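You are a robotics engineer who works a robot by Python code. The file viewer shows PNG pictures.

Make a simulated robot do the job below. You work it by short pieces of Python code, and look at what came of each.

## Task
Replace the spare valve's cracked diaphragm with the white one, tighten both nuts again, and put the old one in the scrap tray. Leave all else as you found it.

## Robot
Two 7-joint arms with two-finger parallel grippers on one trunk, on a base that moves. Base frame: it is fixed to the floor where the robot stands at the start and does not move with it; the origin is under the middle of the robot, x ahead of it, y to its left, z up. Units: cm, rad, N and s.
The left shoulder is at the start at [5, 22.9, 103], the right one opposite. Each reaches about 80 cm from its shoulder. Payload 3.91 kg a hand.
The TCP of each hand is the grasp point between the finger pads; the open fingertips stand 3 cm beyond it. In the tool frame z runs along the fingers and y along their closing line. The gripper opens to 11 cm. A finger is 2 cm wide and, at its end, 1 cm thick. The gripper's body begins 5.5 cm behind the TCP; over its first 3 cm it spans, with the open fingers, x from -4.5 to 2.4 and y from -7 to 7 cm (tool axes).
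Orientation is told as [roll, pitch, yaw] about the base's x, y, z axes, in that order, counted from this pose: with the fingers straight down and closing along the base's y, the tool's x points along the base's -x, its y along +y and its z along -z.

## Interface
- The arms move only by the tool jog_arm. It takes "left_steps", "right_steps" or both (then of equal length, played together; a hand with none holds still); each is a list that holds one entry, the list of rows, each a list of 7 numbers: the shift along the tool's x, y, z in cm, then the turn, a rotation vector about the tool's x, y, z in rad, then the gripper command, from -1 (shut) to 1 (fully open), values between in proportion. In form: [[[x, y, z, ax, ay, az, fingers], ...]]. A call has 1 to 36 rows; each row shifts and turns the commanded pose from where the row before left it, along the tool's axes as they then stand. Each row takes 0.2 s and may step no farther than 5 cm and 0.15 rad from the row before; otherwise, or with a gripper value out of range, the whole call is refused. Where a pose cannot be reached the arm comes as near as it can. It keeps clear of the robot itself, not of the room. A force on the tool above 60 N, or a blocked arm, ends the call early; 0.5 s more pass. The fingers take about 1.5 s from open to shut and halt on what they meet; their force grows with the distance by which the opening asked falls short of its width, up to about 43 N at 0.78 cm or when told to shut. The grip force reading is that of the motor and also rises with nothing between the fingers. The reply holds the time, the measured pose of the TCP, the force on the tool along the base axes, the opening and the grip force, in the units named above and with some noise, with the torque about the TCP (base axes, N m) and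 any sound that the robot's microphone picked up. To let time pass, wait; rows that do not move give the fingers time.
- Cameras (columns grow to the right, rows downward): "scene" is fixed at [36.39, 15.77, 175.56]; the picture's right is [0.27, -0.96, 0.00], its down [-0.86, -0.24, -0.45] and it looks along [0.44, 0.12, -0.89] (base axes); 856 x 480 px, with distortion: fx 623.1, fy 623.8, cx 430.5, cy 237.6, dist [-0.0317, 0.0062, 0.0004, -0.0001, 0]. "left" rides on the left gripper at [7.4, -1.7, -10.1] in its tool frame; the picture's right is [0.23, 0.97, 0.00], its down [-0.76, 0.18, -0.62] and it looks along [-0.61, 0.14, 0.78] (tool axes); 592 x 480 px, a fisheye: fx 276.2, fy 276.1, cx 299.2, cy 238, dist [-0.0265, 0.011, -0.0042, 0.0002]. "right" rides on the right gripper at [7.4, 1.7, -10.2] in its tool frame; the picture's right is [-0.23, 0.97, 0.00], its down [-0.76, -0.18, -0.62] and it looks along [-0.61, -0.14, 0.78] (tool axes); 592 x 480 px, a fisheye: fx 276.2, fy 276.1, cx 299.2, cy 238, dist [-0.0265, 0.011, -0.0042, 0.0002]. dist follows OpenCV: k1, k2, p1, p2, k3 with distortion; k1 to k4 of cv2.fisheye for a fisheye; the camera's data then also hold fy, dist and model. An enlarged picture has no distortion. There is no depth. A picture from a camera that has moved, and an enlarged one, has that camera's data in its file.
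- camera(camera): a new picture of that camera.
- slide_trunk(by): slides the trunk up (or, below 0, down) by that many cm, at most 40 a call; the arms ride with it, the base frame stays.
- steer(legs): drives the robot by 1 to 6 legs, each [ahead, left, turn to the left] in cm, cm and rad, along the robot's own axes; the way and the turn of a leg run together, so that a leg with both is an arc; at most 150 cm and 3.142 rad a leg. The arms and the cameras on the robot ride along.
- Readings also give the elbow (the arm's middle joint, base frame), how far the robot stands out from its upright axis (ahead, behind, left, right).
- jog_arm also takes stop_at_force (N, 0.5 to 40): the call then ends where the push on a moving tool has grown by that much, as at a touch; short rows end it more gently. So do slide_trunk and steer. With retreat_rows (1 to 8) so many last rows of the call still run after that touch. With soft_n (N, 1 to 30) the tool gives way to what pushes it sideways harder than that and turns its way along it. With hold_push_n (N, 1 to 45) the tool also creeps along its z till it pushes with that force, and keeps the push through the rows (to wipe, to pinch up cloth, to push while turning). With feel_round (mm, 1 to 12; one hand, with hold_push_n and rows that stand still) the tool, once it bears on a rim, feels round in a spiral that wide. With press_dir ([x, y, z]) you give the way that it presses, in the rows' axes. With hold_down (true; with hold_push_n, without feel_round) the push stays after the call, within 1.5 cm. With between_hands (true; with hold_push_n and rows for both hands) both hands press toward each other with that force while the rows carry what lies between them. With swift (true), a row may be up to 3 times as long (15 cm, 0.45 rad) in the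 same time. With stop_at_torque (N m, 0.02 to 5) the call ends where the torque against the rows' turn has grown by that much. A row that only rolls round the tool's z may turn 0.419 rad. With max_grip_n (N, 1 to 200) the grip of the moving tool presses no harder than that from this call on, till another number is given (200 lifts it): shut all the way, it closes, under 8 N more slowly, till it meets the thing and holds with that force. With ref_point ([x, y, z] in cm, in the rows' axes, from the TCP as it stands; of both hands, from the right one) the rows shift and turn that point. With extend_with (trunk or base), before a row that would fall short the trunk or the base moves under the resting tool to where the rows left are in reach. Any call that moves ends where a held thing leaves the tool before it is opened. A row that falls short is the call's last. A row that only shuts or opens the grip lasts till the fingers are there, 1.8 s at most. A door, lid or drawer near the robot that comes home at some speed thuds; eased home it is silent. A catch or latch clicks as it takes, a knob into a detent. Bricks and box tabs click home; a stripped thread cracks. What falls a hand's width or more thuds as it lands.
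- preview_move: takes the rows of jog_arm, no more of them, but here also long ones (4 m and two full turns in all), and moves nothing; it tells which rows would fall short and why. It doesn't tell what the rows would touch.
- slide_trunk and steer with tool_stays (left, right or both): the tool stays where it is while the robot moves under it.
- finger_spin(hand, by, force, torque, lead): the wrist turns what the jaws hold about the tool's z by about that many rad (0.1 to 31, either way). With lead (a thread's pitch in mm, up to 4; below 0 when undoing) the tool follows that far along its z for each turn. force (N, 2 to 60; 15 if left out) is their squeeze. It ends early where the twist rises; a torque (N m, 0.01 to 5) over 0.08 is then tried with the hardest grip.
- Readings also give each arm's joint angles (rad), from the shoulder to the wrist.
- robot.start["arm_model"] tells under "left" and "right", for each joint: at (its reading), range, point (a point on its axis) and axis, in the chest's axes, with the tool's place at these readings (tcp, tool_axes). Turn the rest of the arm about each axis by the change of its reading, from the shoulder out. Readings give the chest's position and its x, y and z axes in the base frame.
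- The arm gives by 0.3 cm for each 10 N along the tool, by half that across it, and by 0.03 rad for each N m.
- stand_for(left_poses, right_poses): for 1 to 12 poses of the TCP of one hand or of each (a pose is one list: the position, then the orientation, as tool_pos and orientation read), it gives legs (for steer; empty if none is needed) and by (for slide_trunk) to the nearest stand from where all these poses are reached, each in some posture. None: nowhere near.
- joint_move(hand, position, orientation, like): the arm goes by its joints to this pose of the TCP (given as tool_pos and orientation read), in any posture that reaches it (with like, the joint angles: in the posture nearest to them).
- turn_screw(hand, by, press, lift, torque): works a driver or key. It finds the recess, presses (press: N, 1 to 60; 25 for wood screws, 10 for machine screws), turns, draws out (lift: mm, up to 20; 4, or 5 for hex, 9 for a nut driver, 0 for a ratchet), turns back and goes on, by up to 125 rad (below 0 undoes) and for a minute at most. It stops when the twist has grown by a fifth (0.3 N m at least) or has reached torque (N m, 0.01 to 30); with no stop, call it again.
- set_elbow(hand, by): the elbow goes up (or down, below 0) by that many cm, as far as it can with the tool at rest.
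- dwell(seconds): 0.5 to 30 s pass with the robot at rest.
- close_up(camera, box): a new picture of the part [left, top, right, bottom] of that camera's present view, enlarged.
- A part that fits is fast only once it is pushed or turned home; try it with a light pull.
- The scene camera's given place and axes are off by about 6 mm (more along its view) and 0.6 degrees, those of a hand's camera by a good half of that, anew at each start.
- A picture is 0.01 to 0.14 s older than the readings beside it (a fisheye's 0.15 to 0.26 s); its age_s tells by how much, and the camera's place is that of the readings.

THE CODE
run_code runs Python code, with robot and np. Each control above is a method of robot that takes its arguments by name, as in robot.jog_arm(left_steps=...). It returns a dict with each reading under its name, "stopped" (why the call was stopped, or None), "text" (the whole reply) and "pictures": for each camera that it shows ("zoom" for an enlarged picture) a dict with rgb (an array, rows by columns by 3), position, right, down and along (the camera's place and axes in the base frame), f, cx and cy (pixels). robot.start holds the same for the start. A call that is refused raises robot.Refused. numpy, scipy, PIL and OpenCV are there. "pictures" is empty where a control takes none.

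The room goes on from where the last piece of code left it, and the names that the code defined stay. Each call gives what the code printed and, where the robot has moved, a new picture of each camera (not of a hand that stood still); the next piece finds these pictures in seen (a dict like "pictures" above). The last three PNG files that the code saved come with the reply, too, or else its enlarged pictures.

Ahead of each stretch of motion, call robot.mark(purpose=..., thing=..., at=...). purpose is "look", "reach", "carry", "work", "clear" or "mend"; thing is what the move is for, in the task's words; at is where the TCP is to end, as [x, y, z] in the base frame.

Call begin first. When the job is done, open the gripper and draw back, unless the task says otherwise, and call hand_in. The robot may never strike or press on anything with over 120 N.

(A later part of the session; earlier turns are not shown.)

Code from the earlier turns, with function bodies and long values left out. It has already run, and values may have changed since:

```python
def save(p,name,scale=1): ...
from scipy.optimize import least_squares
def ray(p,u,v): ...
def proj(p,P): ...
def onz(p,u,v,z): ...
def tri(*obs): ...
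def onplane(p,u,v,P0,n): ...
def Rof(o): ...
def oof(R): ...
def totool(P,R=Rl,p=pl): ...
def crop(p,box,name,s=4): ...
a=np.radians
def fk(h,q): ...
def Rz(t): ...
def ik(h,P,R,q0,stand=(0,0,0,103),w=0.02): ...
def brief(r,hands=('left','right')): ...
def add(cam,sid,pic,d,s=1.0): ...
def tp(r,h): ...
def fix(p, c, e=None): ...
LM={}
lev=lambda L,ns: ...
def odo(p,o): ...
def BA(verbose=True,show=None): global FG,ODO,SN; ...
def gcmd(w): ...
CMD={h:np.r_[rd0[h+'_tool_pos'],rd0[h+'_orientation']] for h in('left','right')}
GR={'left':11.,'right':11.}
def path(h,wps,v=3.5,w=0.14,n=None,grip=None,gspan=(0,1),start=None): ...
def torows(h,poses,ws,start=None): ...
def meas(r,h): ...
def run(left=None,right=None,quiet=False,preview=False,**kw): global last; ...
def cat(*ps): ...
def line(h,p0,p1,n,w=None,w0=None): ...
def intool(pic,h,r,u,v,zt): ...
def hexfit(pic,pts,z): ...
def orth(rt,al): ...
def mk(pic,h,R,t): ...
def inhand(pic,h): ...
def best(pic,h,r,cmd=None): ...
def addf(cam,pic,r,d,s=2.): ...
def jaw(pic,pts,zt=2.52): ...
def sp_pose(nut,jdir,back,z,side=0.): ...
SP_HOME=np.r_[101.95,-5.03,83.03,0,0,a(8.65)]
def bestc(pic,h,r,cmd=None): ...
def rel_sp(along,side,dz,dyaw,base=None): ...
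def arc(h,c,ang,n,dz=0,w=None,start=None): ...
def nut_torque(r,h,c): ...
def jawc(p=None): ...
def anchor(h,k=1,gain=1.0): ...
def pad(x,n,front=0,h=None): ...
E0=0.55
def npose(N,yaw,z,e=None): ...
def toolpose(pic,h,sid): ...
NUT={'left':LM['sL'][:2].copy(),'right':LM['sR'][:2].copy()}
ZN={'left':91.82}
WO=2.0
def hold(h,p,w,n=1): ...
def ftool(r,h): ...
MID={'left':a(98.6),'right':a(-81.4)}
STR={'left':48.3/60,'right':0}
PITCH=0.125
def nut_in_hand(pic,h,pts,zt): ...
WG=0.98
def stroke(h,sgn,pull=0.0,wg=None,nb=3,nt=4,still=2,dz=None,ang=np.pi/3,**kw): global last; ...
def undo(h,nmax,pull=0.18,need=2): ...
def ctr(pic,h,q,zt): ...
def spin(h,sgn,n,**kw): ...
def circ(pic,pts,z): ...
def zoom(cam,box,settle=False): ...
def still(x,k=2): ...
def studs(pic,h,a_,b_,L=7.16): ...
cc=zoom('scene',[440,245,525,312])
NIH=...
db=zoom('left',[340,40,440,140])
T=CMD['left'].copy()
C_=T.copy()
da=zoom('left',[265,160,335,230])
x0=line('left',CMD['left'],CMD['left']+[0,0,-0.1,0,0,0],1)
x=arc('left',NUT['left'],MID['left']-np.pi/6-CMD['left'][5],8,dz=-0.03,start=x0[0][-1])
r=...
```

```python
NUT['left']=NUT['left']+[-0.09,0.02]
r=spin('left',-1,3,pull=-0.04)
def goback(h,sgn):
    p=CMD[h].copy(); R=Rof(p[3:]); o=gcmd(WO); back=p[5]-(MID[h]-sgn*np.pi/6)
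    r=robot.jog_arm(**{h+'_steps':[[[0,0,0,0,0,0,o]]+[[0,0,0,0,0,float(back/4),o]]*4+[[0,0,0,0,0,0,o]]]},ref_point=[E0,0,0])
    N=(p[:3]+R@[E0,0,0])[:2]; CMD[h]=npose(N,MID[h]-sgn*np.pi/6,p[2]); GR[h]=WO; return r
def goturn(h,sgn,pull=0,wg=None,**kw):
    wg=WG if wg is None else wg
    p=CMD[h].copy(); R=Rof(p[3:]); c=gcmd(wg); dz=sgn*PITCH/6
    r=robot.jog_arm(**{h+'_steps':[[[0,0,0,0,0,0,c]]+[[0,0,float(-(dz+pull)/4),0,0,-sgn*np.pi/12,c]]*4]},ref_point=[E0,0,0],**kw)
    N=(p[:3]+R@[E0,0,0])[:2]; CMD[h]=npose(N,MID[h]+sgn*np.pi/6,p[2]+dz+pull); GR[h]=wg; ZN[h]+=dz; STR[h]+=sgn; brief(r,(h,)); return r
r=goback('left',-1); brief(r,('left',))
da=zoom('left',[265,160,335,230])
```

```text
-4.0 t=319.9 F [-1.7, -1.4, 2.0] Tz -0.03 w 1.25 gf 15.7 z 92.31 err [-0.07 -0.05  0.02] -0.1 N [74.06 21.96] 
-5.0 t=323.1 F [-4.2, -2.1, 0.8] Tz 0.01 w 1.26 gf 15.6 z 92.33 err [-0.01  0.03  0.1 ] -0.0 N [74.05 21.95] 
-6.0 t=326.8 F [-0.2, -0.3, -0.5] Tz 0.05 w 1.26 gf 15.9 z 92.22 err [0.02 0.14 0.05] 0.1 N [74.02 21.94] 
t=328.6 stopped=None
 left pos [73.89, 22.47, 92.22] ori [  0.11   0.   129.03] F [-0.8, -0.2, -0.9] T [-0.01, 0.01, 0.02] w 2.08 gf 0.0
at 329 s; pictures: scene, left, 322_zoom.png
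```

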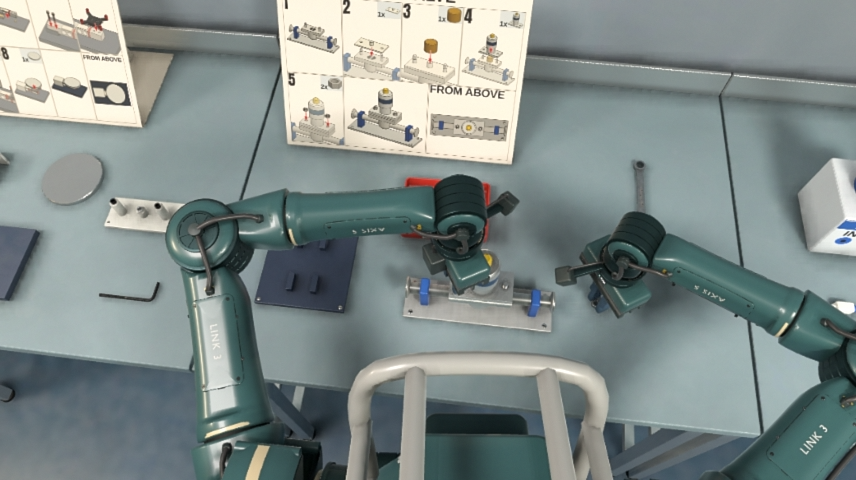

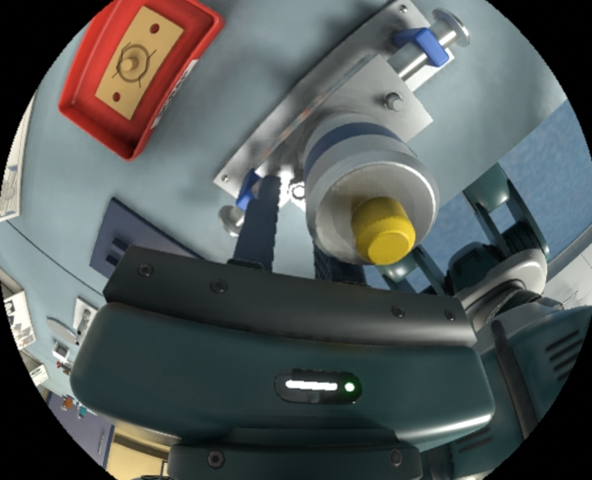

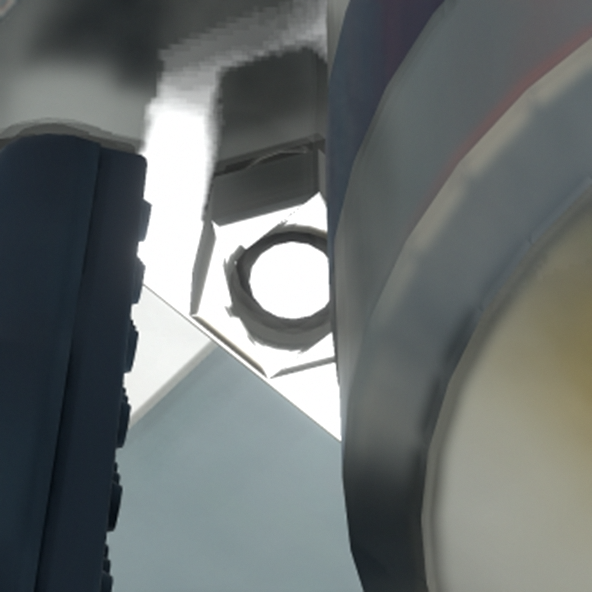

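```python
r=goturn('left',-1)
r=spin('left',-1,15)
```

```text
t=330.3 stopped=None
 left pos [74.2, 22.43, 92.11] ori [ 0.11  0.23 68.7 ] F [-3.4, -1.6, 1.4] T [-0.02, 0.12, 0.02] w 1.26 gf 15.1
-8.0 t=333.7 F [-2.0, 0.0, -0.5] Tz 0.02 w 1.26 gf 15.0 z 92.09 err [-0.01 -0.05 -0.08] 0.2 N [74.02 21.94] 
-9.0 t=337.0 F [-2.1, -1.0, -0.4] Tz 0.01 w 1.26 gf 15.1 z 92.17 err [ 0.   -0.03  0.02] -0.0 N [74.01 21.94] 
-10.0 t=340.3 F [-1.1, -1.4, -0.1] Tz -0.01 w 1.26 gf 14.5 z 92.14 err [-0.02 -0.03  0.  ] -0.0 N [74.   21.93] 
-11.0 t=343.6 F [-1.4, -0.3, 0.2] Tz -0.02 w 1.26 gf 15.4 z 92.05 err [ 0.1   0.04 -0.08] -0.2 N [73.99 21.92] 
-12.0 t=347.1 F [0.6, 2.1, -0.4] Tz 0.01 w 1.26 gf 15.0 z 92.01 err [ 0.1   0.03 -0.08] -0.0 N [73.98 21.92] 
-13.0 t=350.4 F [-1.4, 3.1, -0.1] Tz -0.04 w 1.26 gf 15.0 z 91.99 err [-0.03  0.   -0.09] 0.3 N [73.99 21.93] 
-14.0 t=353.8 F [0.5, -2.0, 0.5] Tz 0.01 w 1.26 gf 15.2 z 92.00 err [-0.05  0.06 -0.07] -0.0 N [73.98 21.95] 
-15.0 t=357.1 F [-0.2, -1.1, -0.5] Tz -0.03 w 1.26 gf 14.7 z 91.97 err [-0.03  0.05 -0.05] -0.1 N [73.98 21.94] 
-16.0 t=360.4 F [0.0, 2.5, 2.2] Tz 0.02 w 1.26 gf 14.7 z 91.83 err [ 0.11 -0.01 -0.25] 0.1 N [73.98 21.93] 
-17.0 t=363.6 F [-0.3, 1.7, 3.5] Tz 0.01 w 1.26 gf 15.1 z 91.88 err [ 0.09 -0.01 -0.22] 0.0 N [73.98 21.95] 
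-18.0 t=367.1 F [3.2, 0.8, -0.1] Tz 0.04 w 1.26 gf 15.2 z 91.82 err [ 0.06  0.01 -0.15] -0.0 N [73.98 21.96] 
-19.0 t=370.4 F [0.7, 2.3, 0.2] Tz 0.03 w 1.26 gf 15.1 z 91.82 err [ 0.09 -0.06 -0.14] -0.2 N [74.   21.96] 
-20.0 t=373.7 F [1.4, 2.7, -0.7] Tz 0.03 w 1.26 gf 14.7 z 91.83 err [ 0.06 -0.02 -0.08] -0.2 N [74.   21.98] 
-21.0 t=377.1 F [2.5, 1.3, 0.3] Tz -0.01 w 1.26 gf 15.7 z 91.83 err [ 0.05 -0.01 -0.09] 0.2 N [74.01 21.99] 
-22.0 t=380.4 F [1.2, 2.4, 2.1] Tz 0.0 w 1.25 gf 14.9 z 91.85 err [ 0.07  0.05 -0.11] 0.1 N [74.02 22.  ]
at 380 s; pictures: scene, left
```

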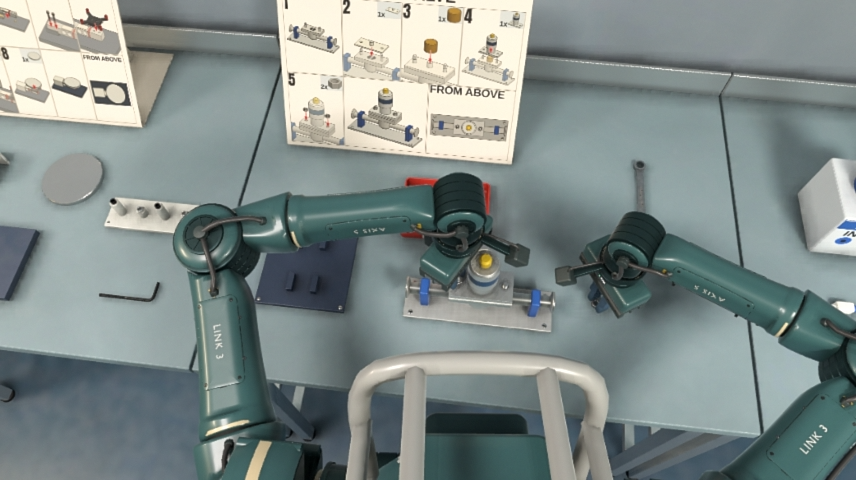

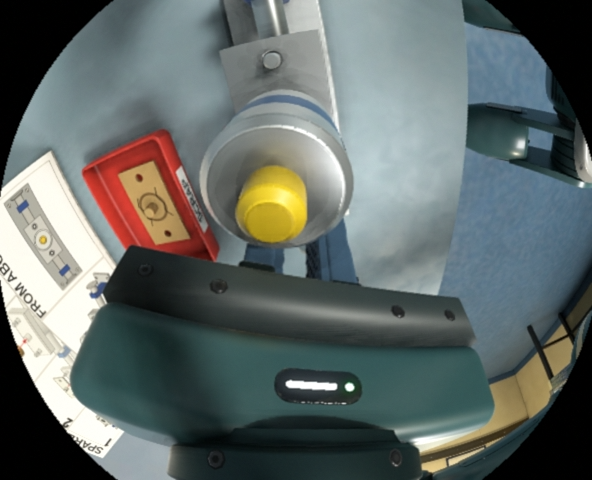

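```python
def seat(h,nmax=5,tq=0.12,wg=0.8):
    for k in range(nmax):
        r=stroke(h,-1,wg=wg,nt=8,still=2,dz=0.0,stop_at_torque=tq)
        print('    yaw',np.degrees(r[h+'_orientation'][2]).round(1),'nut torque %.3f'%nut_torque(r,h,NUT[h]))
        if r['stopped'] or r[h+'_grip_width']>1.33 or abs(nut_torque(r,h,NUT[h]))>0.09: break
    return r
print(ZN); ZN['left']=91.9
r=seat('left',4)
print(r['text'][:200])
```

```text
{'left': 91.8925000000001, 'right': 92.32999999999988}
-23.0 t=384.6 F [1.5, 3.9, 0.3] Tz -0.03 w 1.19 gf 22.2 z 91.97 err [-0.11  0.1   0.06] 0.3 N [74.03 22.02] 
    yaw 68.9 nut torque -0.035
-24.0 t=389.2 F [3.5, 2.3, 0.5] Tz 0.13 w 1.19 gf 23.3 z 92.00 err [-0.13  0.07  0.08] 0.3 N [74.04 22.04] 
    yaw 68.9 nut torque 0.111
t: 389.2
left_tool_pos: [74.14, 22.65, 92.0]
left_orientation: [0.003, -0.002, 1.203]
left_force: [3.5, 2.3, 0.5]
left_mean force: [2.75, 2.74, 0.16]
left_torque: [0.06, -0.06, 0.13]
left_grip_width:
at 389 s; pictures: scene
```

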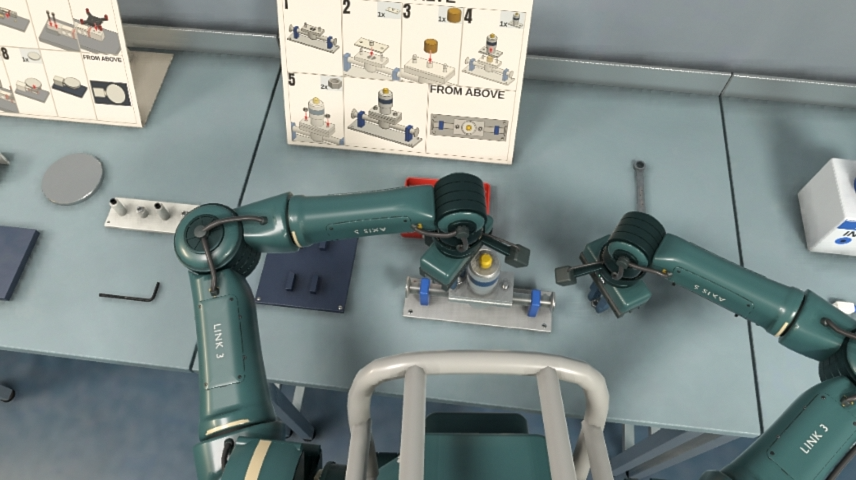

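```python
robot.mark(purpose='clear',thing='left nut',at=[68,50,100])
r=run(left=hold('left',CMD['left'],2.0,1),quiet=True); anchor('left',1,0.5)
c=CMD['left']
pl=path('left',[c+[-0.05,0.35,1.6,0,0,a(3)],[73,28,95.5,a(68)],[68,50,100,a(35)]],v=3,grip=6,gspan=(0.4,1))
NUT['right']=np.array([75.11,14.90])
T=npose(NUT['right'],MID['right']+np.pi/6,93.2,0.46)
pr=path('right',[CMD['right']+[0,0,4,0,0,0],[78.8,3,92.5,a(-52)],T+[0.8,-3.2,0.8,0,0,a(-3)],T+[0.15,-0.6,0.3,0,0,0],T],v=2.2)
n=max(len(pl[0]),len(pr[0])+3); print(len(pl[0]),len(pr[0]))
robot.mark(purpose='carry',thing='right nut onto its stud; left hand draws back',at=[*T[:2].round(1),92.4])
r=run(left=still(pad(pl,n)),right=still(pad(pr,n,n-len(pr[0]),'right'))); r43=r
ea=zoom('right',[285,5,405,125]); eb=zoom('scene',[440,255,500,300])
```

```text
13 13
t=394.2 stopped=None
 left pos [68.07, 49.98, 99.94] ori [ 0.11  0.   34.95] F [-0.2, -0.8, -0.2] T [-0.03, 0.01, 0.06] w 6.0 gf 0.0
   meas-cmd [ 0.07 -0.02 -0.06] [ 0.11  0.   -0.05]
t=394.2 stopped=None
 right pos [75.38, 14.62, 93.2] ori [ -0.06   0.34 -51.62] F [1.0, -0.5, -0.4] T [-0.01, 0.01, -0.03] w 1.27 gf 13.6
   meas-cmd [-0.02  0.08  0.  ] [-0.06  0.34 -0.22]
at 394 s; pictures: scene, right, left, 346_zoom.png, 347_zoom.png
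```

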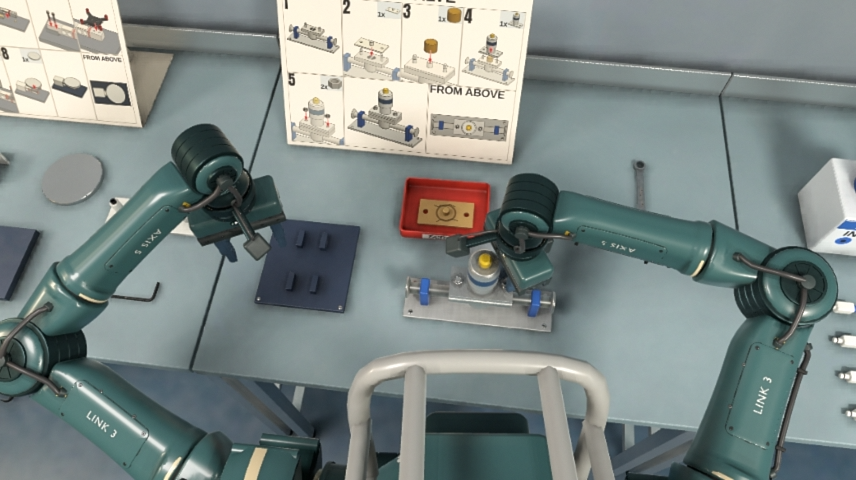

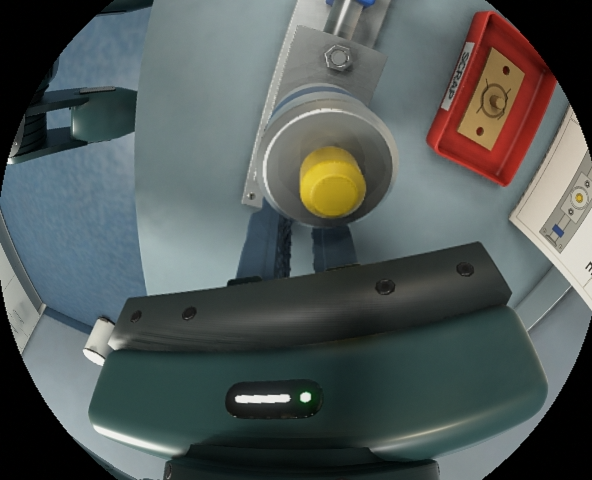

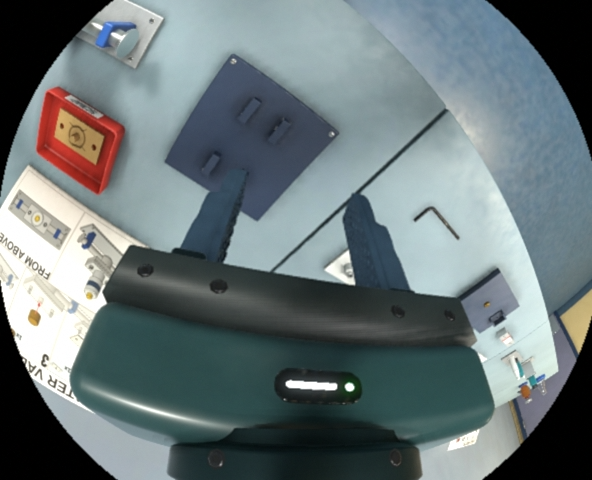

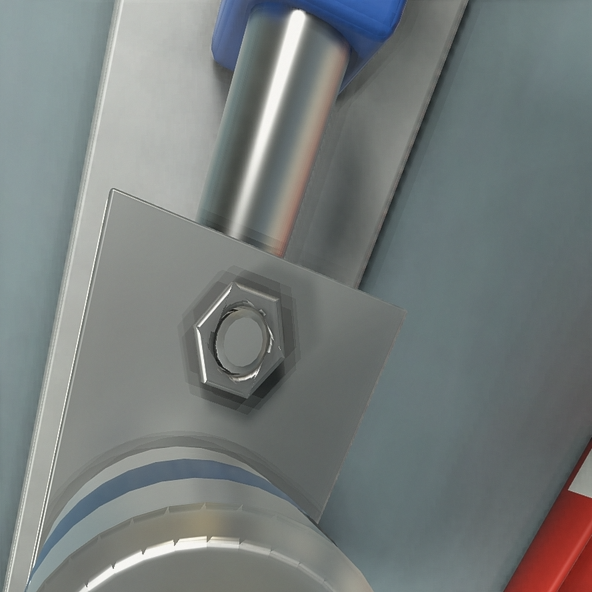

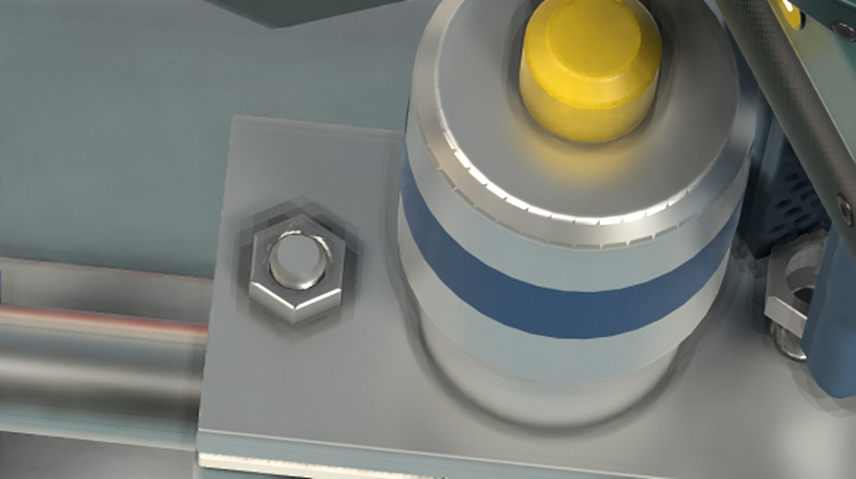

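```python
for zT in (93.1,93.2,93.3):
    sL_=ctr(ea,'right',(243,341),zT-89.5); f1=ctr(ea,'right',(112,187),zT-88.56); f2=ctr(ea,'right',(406,308),zT-88.56)
    an=a(-51.55+81.5); uu=np.array([-np.cos(an),-np.sin(an)])
    e=(f2-f1); print(zT,'edge len',np.linalg.norm(e).round(3),'edge angle',np.degrees(np.arctan2(-e[0],e[1])).round(2),'sR from sL',sL_+7.16*uu,'nut',NIH['right'])
ec=zoom('scene',[490,268,520,296])
```

```text
93.1 edge len 4.844 edge angle 29.57 sR from sL [ 0.474 -0.092] nut [0.444 0.02 ]
93.2 edge len 4.877 edge angle 29.56 sR from sL [ 0.47  -0.079] nut [0.444 0.02 ]
93.3 edge len 4.91 edge angle 29.56 sR from sL [ 0.466 -0.066] nut [0.444 0.02 ]
at 394 s; pictures: 349_zoom.png
```

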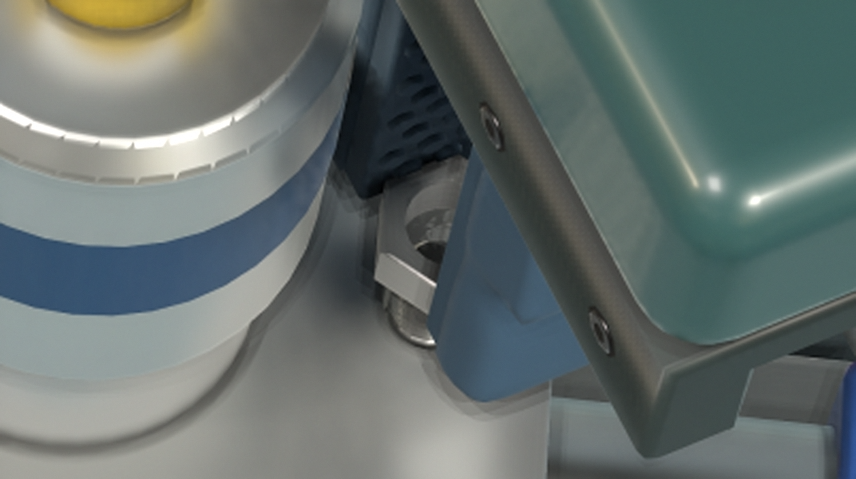

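```python
EC=fix(ec,'scene'); dv=lambda d:np.array([np.cos(a(d)),np.sin(a(d))])
n1_=onz(EC,377,252,90.68)[:2]-0.745*dv(128.4); n2_=onz(EC,385,187,90.68)[:2]-0.745*dv(68.4)
sR_=onz(fix(cc,'scene'),592,280,89.5)[:2]
CMD['right']=np.r_[75.39,14.59,93.2,a(-0.03),a(0.2),a(-51.55)]; R=Rof(CMD['right'][3:])
ds=(R.T@np.r_[sR_-(n1_+n2_)/2,0])[:2]; dh=np.array([0.465-0.444,-0.05-0.02]); print(n1_,n2_,sR_,'offset in tool: scene',ds,'hand',dh)
d=(ds+dh)/2
if np.linalg.norm(ds-dh)<0.18:
    T=CMD['right'].copy(); T[:3]+=R@[d[0],d[1],0.15]; T[3:5]=0
    C_=T.copy(); C_[2]=91.8
    r=run(right=cat(line('right',CMD['right'],T,2),line('right',T,C_,13)),stop_at_force=3.5); r44=r
    ed=zoom('scene',[490,268,520,296])
```

```text
[75.079 14.89 ] [75.022 14.851] [75.071 14.888] offset in tool: scene [0.001 0.026] hand [ 0.021 -0.07 ]
t=397.0 stopped=stopped in row 12 (right hand): the force on the tool changed by as much as was asked; the commanded pose now lies on the row's line, as far along as the tool got
 right pos [75.37, 14.58, 92.33] ori [ -0.29  -0.06 -51.62] F [-0.7, 0.6, 0.9] T [0.02, 0.03, -0.03] w 1.27 gf 13.2
   meas-cmd [0. 0. 0.] [0. 0. 0.]
at 397 s; pictures: scene, right, 351_zoom.png
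```

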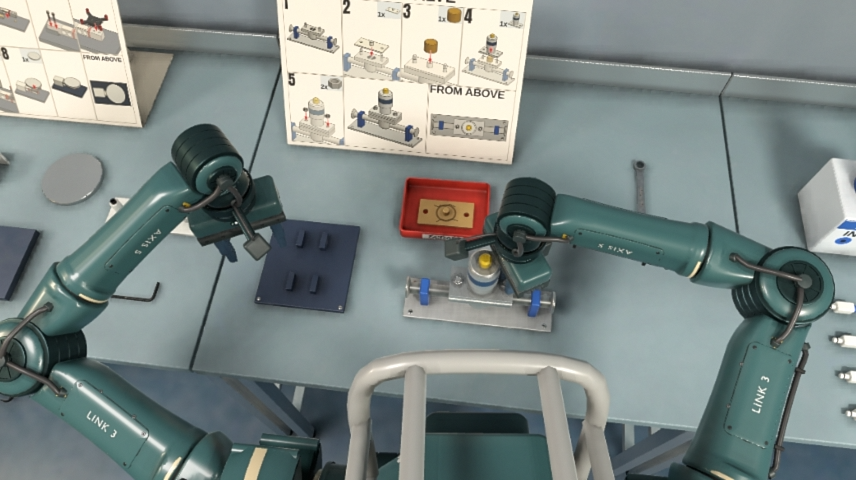

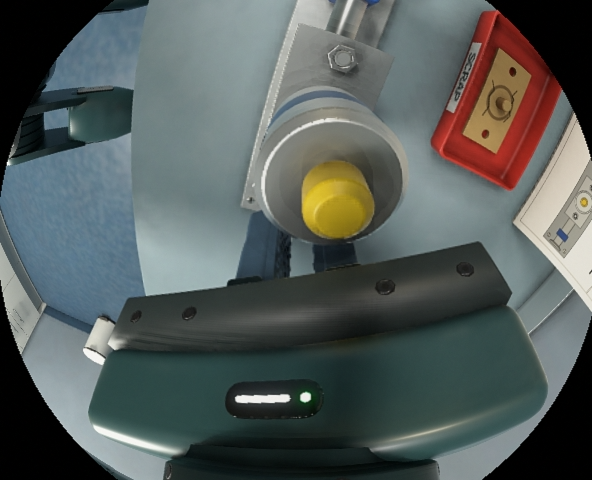

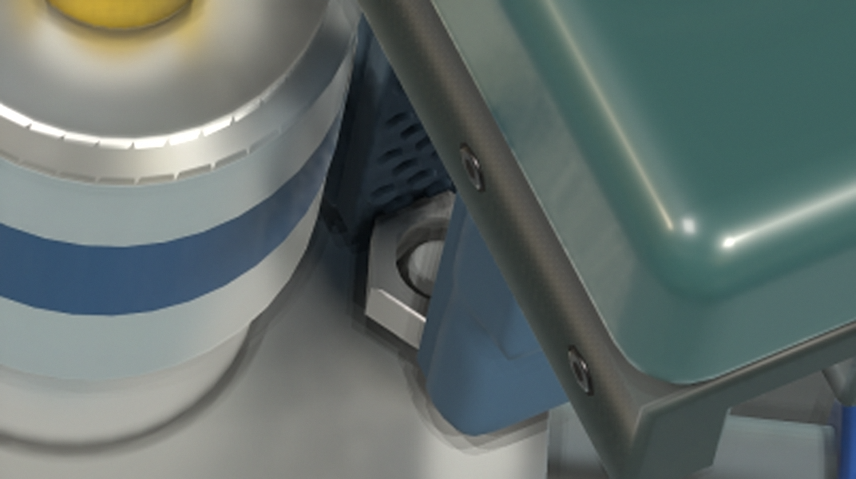

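```python
CMD['right']=np.r_[75.38,14.57,92.33,a(-0.15),0,a(-51.6)]
NUT['right']=(CMD['right'][:3]+Rof(CMD['right'][3:])@[0.45,0.01,0])[:2]; print(NUT['right'])
robot.mark(purpose='work',thing='screw the right nut down',at=npose(NUT['right'],MID['right']-np.pi/6,91.85)[:3].round(1).tolist())
x0=line('right',CMD['right'],CMD['right']+[0,0,-0.1,0,0,0],1)
x=arc('right',NUT['right'],MID['right']-np.pi/6-CMD['right'][5],8,dz=-0.03,start=x0[0][-1])
r=run(right=still(cat(x0,x),2),stop_at_force=12); STR['right']=-1
fa1=zoom('right',[262,155,332,225])
ZN['right']=92.3
if not r['stopped']:
    r=spin('right',-1,4,pull=-0.05)
    r=stroke('right',-1)
    fa2=zoom('right',[262,155,332,225])
```

```text
[75.108 14.929]
t=399.4 stopped=None
 right pos [74.92, 14.65, 92.38] ori [   0.29   -0.06 -111.21] F [2.3, -1.6, 3.0] T [-0.02, -0.02, -0.01] w 1.27 gf 13.1
   meas-cmd [-0.01  0.14  0.18] [ 0.44 -0.06  0.19]
-2.0 t=402.9 F [1.9, -1.4, 0.6] Tz -0.02 w 1.26 gf 15.0 z 92.40 err [-0.01  0.13  0.15] 0.1 N [75.11 14.93] 
-3.0 t=406.4 F [2.8, 0.7, 0.5] Tz 0.01 w 1.26 gf 15.1 z 92.26 err [0.13 0.06 0.04] -0.2 N [75.12 14.92] 
-4.0 t=409.8 F [3.1, 1.0, 0.5] Tz 0.02 w 1.27 gf 15.2 z 92.23 err [-0.01  0.06  0.03] 0.3 N [75.14 14.92] 
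-5.0 t=413.3 F [2.4, 0.1, 0.2] Tz 0.0 w 1.27 gf 15.2 z 92.19 err [0.01 0.08 0.02] 0.1 N [75.16 14.93] 
-6.0 t=416.8 F [2.2, 2.3, 0.0] Tz 0.01 w 1.27 gf 15.4 z 92.20 err [0.01 0.05 0.  ] -0.2 N [75.17 14.93]
at 417 s; pictures: scene, right, 354_zoom.png, 360_zoom.png
```

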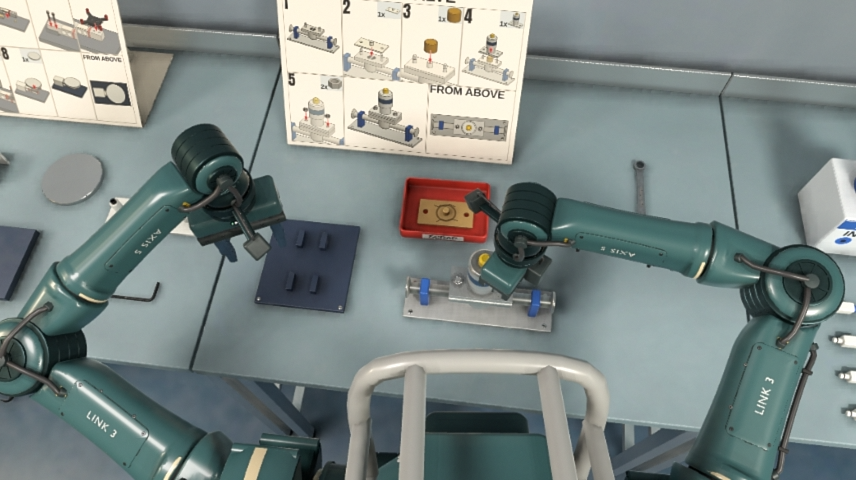

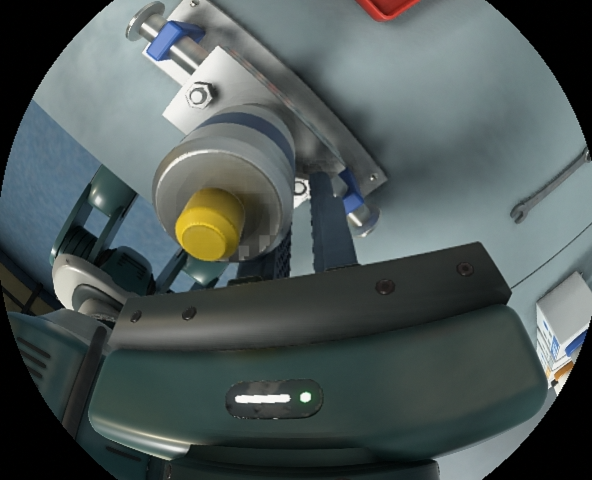

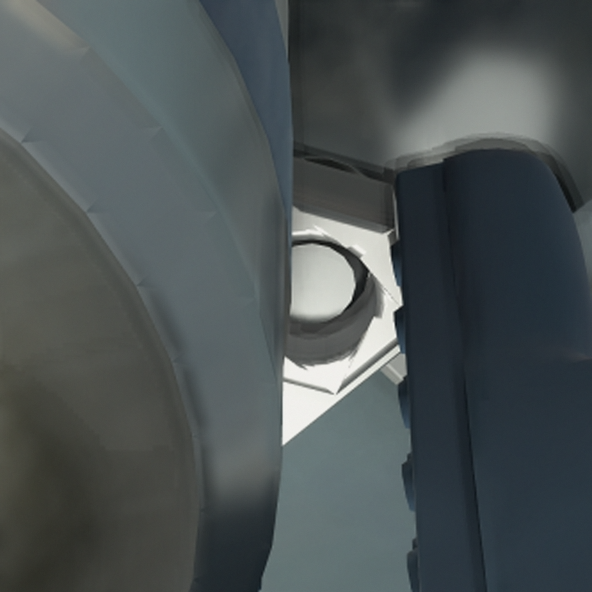

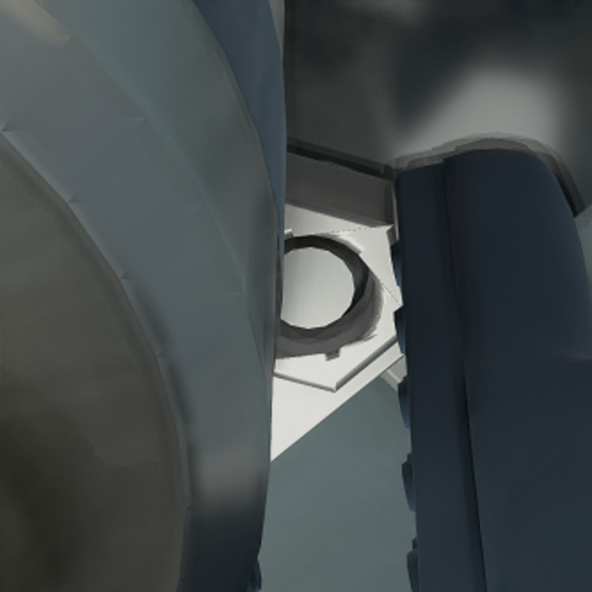

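```python
r=spin('right',-1,17)
if abs(STR['right']+23)<0.01:
    ZN['right']=max(ZN['right'],91.87)
    r=seat('right',3)
fa3=zoom('right',[262,155,332,225])
```

```text
-7.0 t=420.5 F [-0.4, 0.2, 0.3] Tz 0.02 w 1.27 gf 14.7 z 92.13 err [ 0.03 -0.13 -0.05] 0.2 N [75.18 14.95] 
-8.0 t=423.8 F [1.9, 0.9, 0.2] Tz 0.03 w 1.27 gf 15.1 z 92.14 err [-0.18  0.01 -0.02] 0.2 N [75.18 14.95] 
-9.0 t=427.4 F [0.2, 0.3, 1.4] Tz 0.02 w 1.27 gf 14.7 z 92.13 err [-0.13  0.02 -0.05] 0.2 N [75.19 14.95] 
-10.0 t=430.8 F [0.5, -1.1, 3.6] Tz -0.01 w 1.27 gf 15.2 z 92.10 err [-0.11  0.03 -0.12] -0.1 N [75.19 14.95] 
-11.0 t=434.3 F [-3.0, -3.2, 1.5] Tz 0.02 w 1.26 gf 14.6 z 92.06 err [-0.07 -0.05 -0.08] 0.2 N [75.2  14.95] 
-12.0 t=437.9 F [-3.6, -3.2, 0.0] Tz 0.01 w 1.26 gf 15.7 z 92.01 err [-0.12 -0.02 -0.06] 0.2 N [75.18 14.93] 
-13.0 t=441.7 F [-4.3, -3.5, -0.2] Tz -0.01 w 1.26 gf 14.4 z 91.96 err [-0.1  -0.03 -0.08] 0.2 N [75.16 14.91] 
-14.0 t=445.5 F [-3.7, -1.2, -0.9] Tz 0.03 w 1.26 gf 15.5 z 91.97 err [-0.06 -0.04 -0.03] 0.1 N [75.13 14.89] 
-15.0 t=448.8 F [-3.7, -2.5, -0.9] Tz 0.04 w 1.27 gf 15.8 z 91.89 err [-0.07 -0.04 -0.09] 0.1 N [75.11 14.88] 
-16.0 t=452.1 F [-3.5, -1.9, 0.6] Tz 0.01 w 1.27 gf 15.2 z 91.88 err [-0.04  0.   -0.13] -0.3 N [75.09 14.87] 
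-17.0 t=455.6 F [-4.1, -2.3, 0.9] Tz -0.01 w 1.26 gf 14.3 z 91.93 err [-0.04 -0.02 -0.06] 0.0 N [75.07 14.85] 
-18.0 t=459.3 F [-2.2, -0.6, 1.0] Tz 0.03 w 1.27 gf 13.7 z 91.86 err [-0.04  0.   -0.12] -0.5 N [75.04 14.84] 
-19.0 t=462.4 F [-3.1, -2.7, 0.8] Tz 0.03 w 1.26 gf 14.4 z 91.93 err [ 0.01 -0.13 -0.02] -0.3 N [75.03 14.84] 
-20.0 t=466.1 F [-3.7, -2.6, 0.2] Tz 0.04 w 1.26 gf 14.1 z 91.90 err [ 0.05 -0.09 -0.01] -0.1 N [75.01 14.82] 
-21.0 t=469.9 F [-0.8, -2.6, 2.1] Tz 0.01 w 1.26 gf 15.3 z 91.88 err [ 0.05 -0.05 -0.07] 0.2 N [74.99 14.8 ] 
-22.0 t=473.2 F [-1.5, 1.4, -0.5] Tz 0.0 w 1.27 gf 15.7 z 91.83 err [ 0.05 -0.02 -0.02] 0.0 N [74.98 14.79] 
-23.0 t=476.5 F [-1.2, 0.1, -0.1] Tz -0.03 w 1.27 gf 15.4 z 91.81 err [ 0.04 -0.01 -0.03] 0.0 N [74.97 14.8 ] 
-24.0 t=480.9 F [0.5, -3.4, -0.4] Tz 0.04 w 1.2 gf 22.8 z 91.82 err [ 0.03  0.01 -0.04] -0.0 N [74.97 14.8 ] 
    yaw -111.4 nut torque 0.048
-25.0 t=484.0 F [0.0, 1.2, 0.7] Tz -0.12 w 1.21 gf 23.5 z 91.81 err [ 0.6   0.18 -0.08] 49.9 N [74.97 14.78] stopped in row 9 (right hand): the torque grew by the amount asked; the commanded pose is now the measured one
    yaw -61.5 nut torque -0.115
at 484 s; pictures: scene, right, 381_zoom.png
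```

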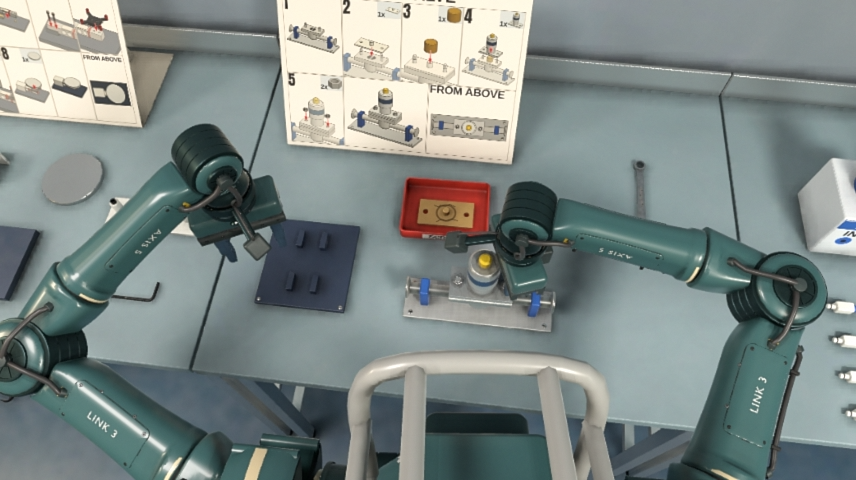

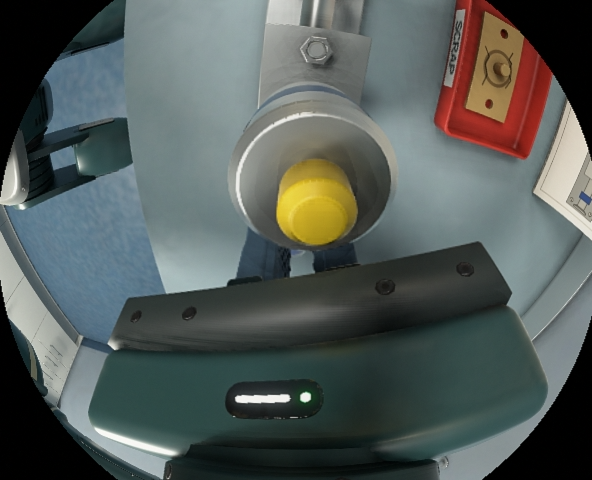

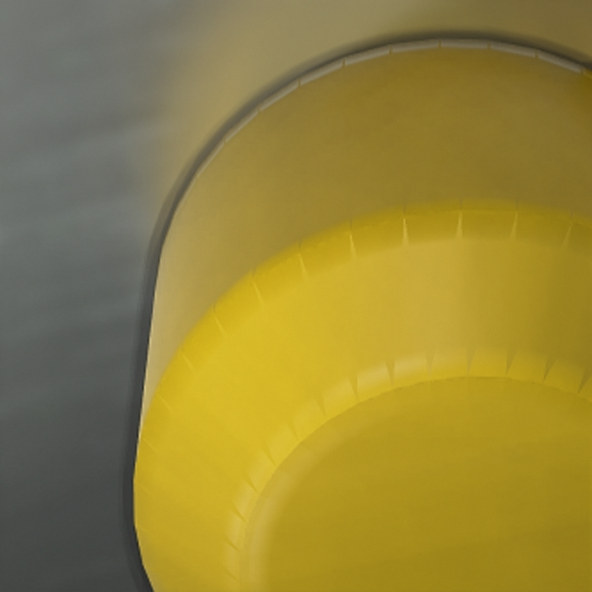

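```python
robot.mark(purpose='clear',thing='right nut',at=[77,10,94.5])
r=run(right=hold('right',CMD['right'],2.0,1),quiet=True); anchor('right',1,0.5)
c=CMD['right']
robot.mark(purpose='reach',thing='spanner',at=SP_HOME[:3].round(1).tolist())
x=path('right',[c+[0.05,-0.35,1.6,0,0,0],[79,7,95,a(-52)],[97,-3.5,90.5,a(2)],SP_HOME+[0,0,3.2,0,0,0],SP_HOME+[0,0,0.7,0,0,0]],v=3,grip=3.0,gspan=(0.3,0.7))
r=run(right=still(x,2)); r45=r
ga=zoom('right',[195,5,325,135]); gb=zoom('right',[235,140,365,270]); gc=zoom('scene',[440,262,525,305])
```

```text
t=488.4 stopped=None
 right pos [101.94, -5.17, 83.69] ori [ 0.06 -0.06  8.65] F [-0.3, -0.3, 1.0] T [0.0, 0.01, 0.02] w 2.91 gf 0.1
   meas-cmd [-0.01 -0.14 -0.04] [ 0.06 -0.06  0.  ]
at 488 s; pictures: scene, right, 385_zoom.png, 386_zoom.png, 387_zoom.png
```

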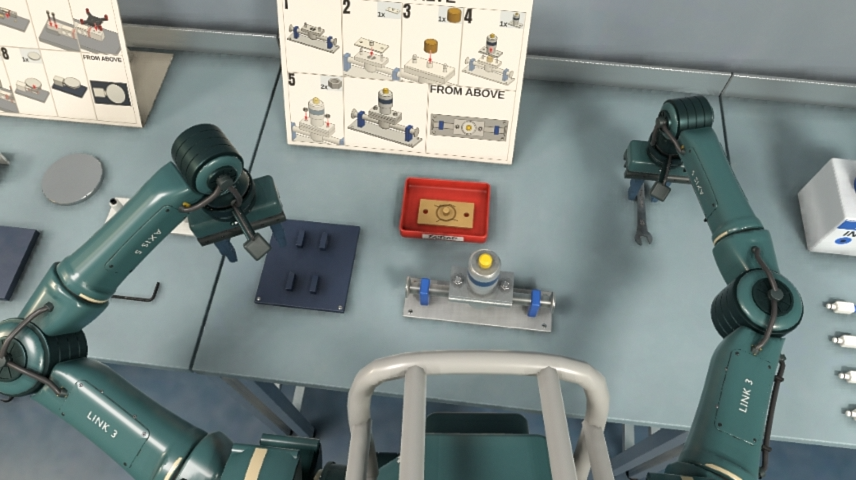

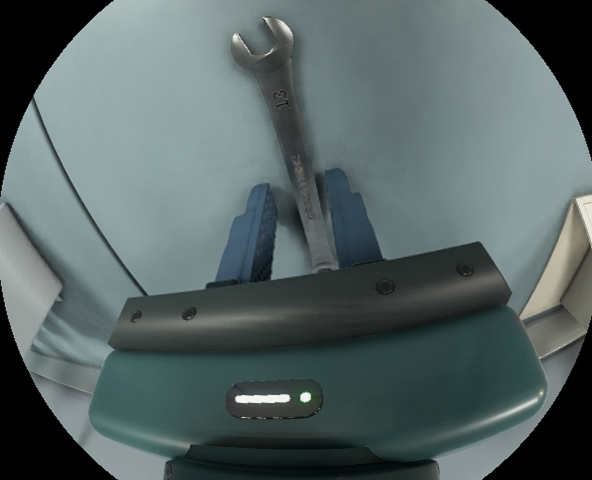

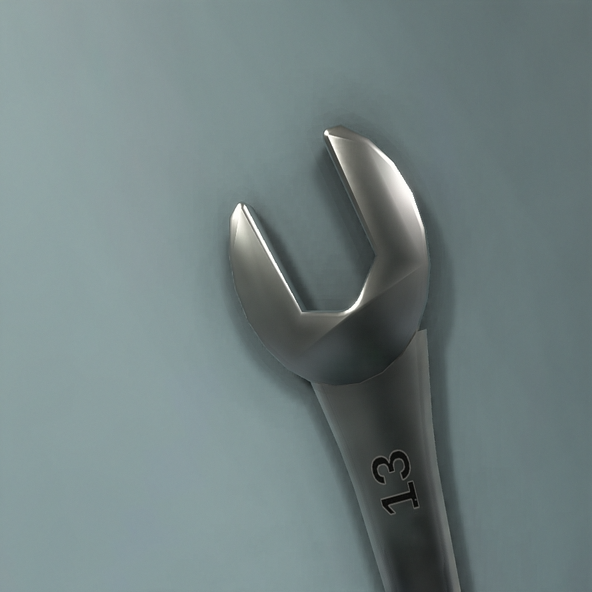

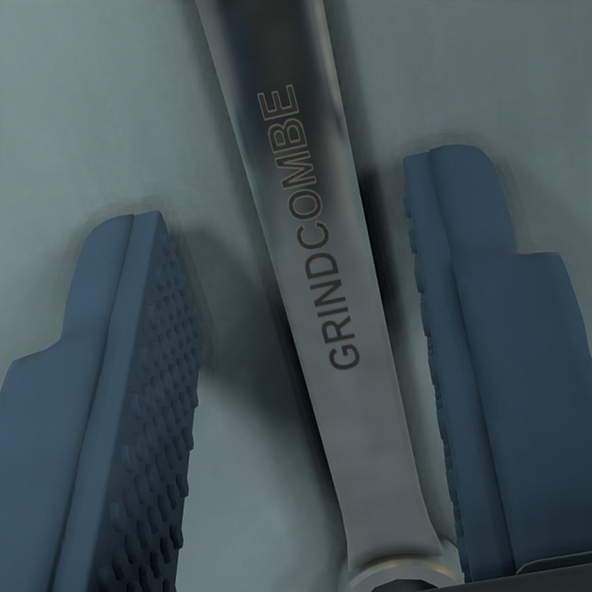

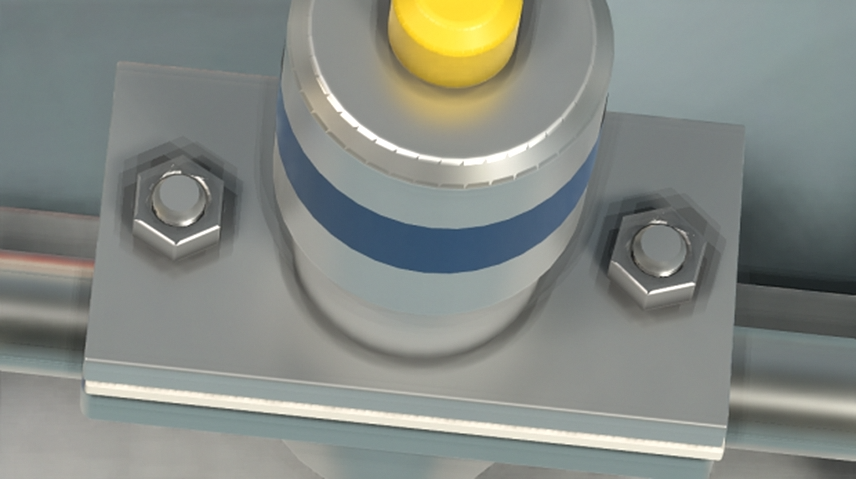

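```python
c_,d_=jaw(ga,[(303,311),(375,254),(242,204),(326,132)],zt=3.18)
G_=fix(gc,'scene'); zn=89.2
xL=hexfit(G_,[(176,241),(219,223),(224,176),(183,152),(138,172),(134,218)],zn)
xR=hexfit(G_,[(647,291),(694,281),(706,236),(670,205),(623,217),(609,260)],zn)
anchor('right',1,0.7)
T=CMD['right'].copy(); T[:3]+=Rof(T[3:])@[c_[0]-8.38,c_[1]+0.2,0.3]; C_=T.copy(); C_[2]=82.6
r=run(right=cat(line('right',CMD['right'],T,2),line('right',T,C_,8)),stop_at_force=3)
if r['stopped']:
    r=run(right=cat(hold('right',CMD['right'],0,1),hold('right',CMD['right'],0,1))); r46=r
    gd=zoom('right',[195,5,325,135])
```

```text
gap 1.315 1.454 centre [8.323 0.062 3.18 ] dir -15.0
nut [74.112 21.982] corner dir 10.8 R 0.74 rms 0.015
nut [75.172 14.888] corner dir 59.3 R 0.735 rms 0.015
t=490.8 stopped=stopped in row 9 (right hand): the force on the tool changed by as much as was asked; the commanded pose now lies on the row's line, as far along as the tool got
 right pos [102.0, -4.76, 82.98] ori [ 0.06 -0.06  8.65] F [-0.8, 0.0, 0.8] T [0.03, -0.03, -0.01] w 2.91 gf 0.1
   meas-cmd [0. 0. 0.] [0. 0. 0.]
t=491.5 stopped=None
 right pos [101.99, -4.76, 82.98] ori [ 0.06 -0.06  8.65] F [-0.3, -0.2, -0.1] T [0.02, 0.02, 0.0] w 1.22 gf 43.2
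   meas-cmd [-0.01  0.    0.  ] [0. 0. 0.]
at 492 s; pictures: scene, right, 391_zoom.png
```

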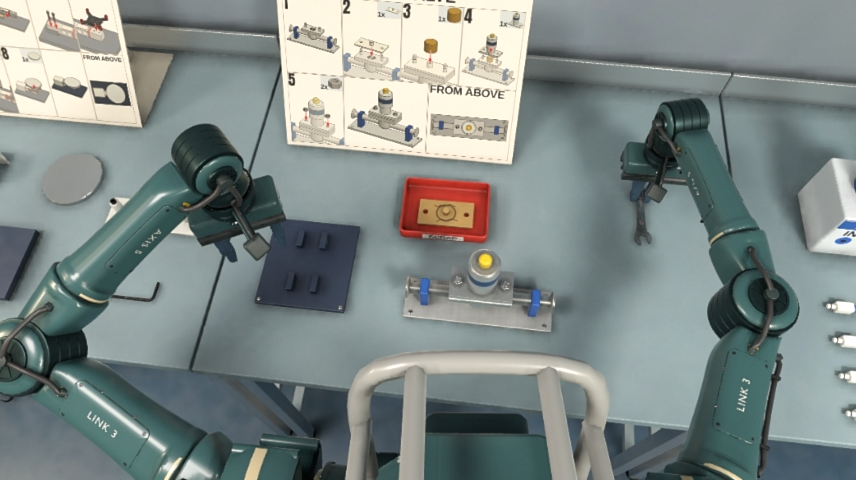

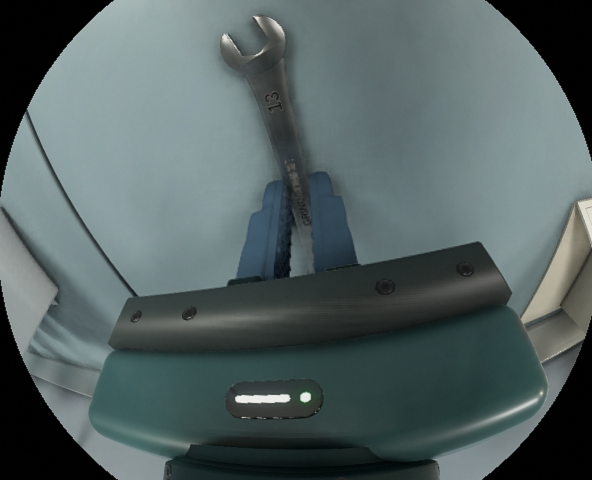

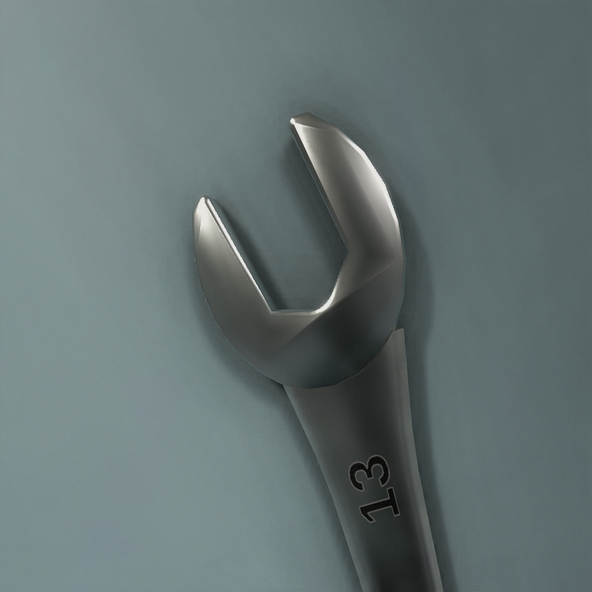

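```python
JC,JD=jaw(gd,[(271,311),(349,251),(203,197),(293,121)]); JA=np.degrees(np.arctan2(JD[1],JD[0]))
SP_HOME2=np.r_[101.99,-4.80,83.0,0,0,a(8.65)]; CMD['right'][:3]=SP_HOME2[:3]
NR=LM['sR'][:2].copy(); NL=LM['sL'][:2].copy()
T=sp_pose(NR,179.3,2.4,92.0); Tb=sp_pose(NR,180,5,93.0)
robot.mark(purpose='carry',thing='spanner to the right nut',at=T[:3].round(1).tolist())
pp=path('right',[[101.5,-4.8,87.5,a(7)],[95,5,93.2,a(-8)],Tb,T],v=2.8)
for yy in (250.8,): 
    q,e,el=ik('right',sp_pose(NL,yy,2.4,92)[:3],Rof(sp_pose(NL,yy,2.4,92)[3:]),np.array(r['right_joint angles']),(34.7,12.06,0.162,103)); print(q.round(2),e)
r=run(right=still(pp,2)); r47=r
ha=zoom('right',[180,0,310,50]); hb=zoom('scene',[480,255,540,297])
```

```text
gap 1.358 1.485 centre [ 8.399 -0.265  2.52 ] dir -15.48
[ 1.69 -0.18 -1.46  1.02 -1.51  1.71 -2.74] 7.284341305495181e-06
t=494.8 stopped=None
 right pos [85.66, 12.65, 91.85] ori [  0.    -0.17 -15.93] F [-0.3, -0.1, 0.2] T [0.03, 0.01, -0.01] w 1.22 gf 43.0
   meas-cmd [ 0.   -0.14 -0.15] [ 0.   -0.17  0.25]
at 495 s; pictures: scene, right, 394_zoom.png, 395_zoom.png
```

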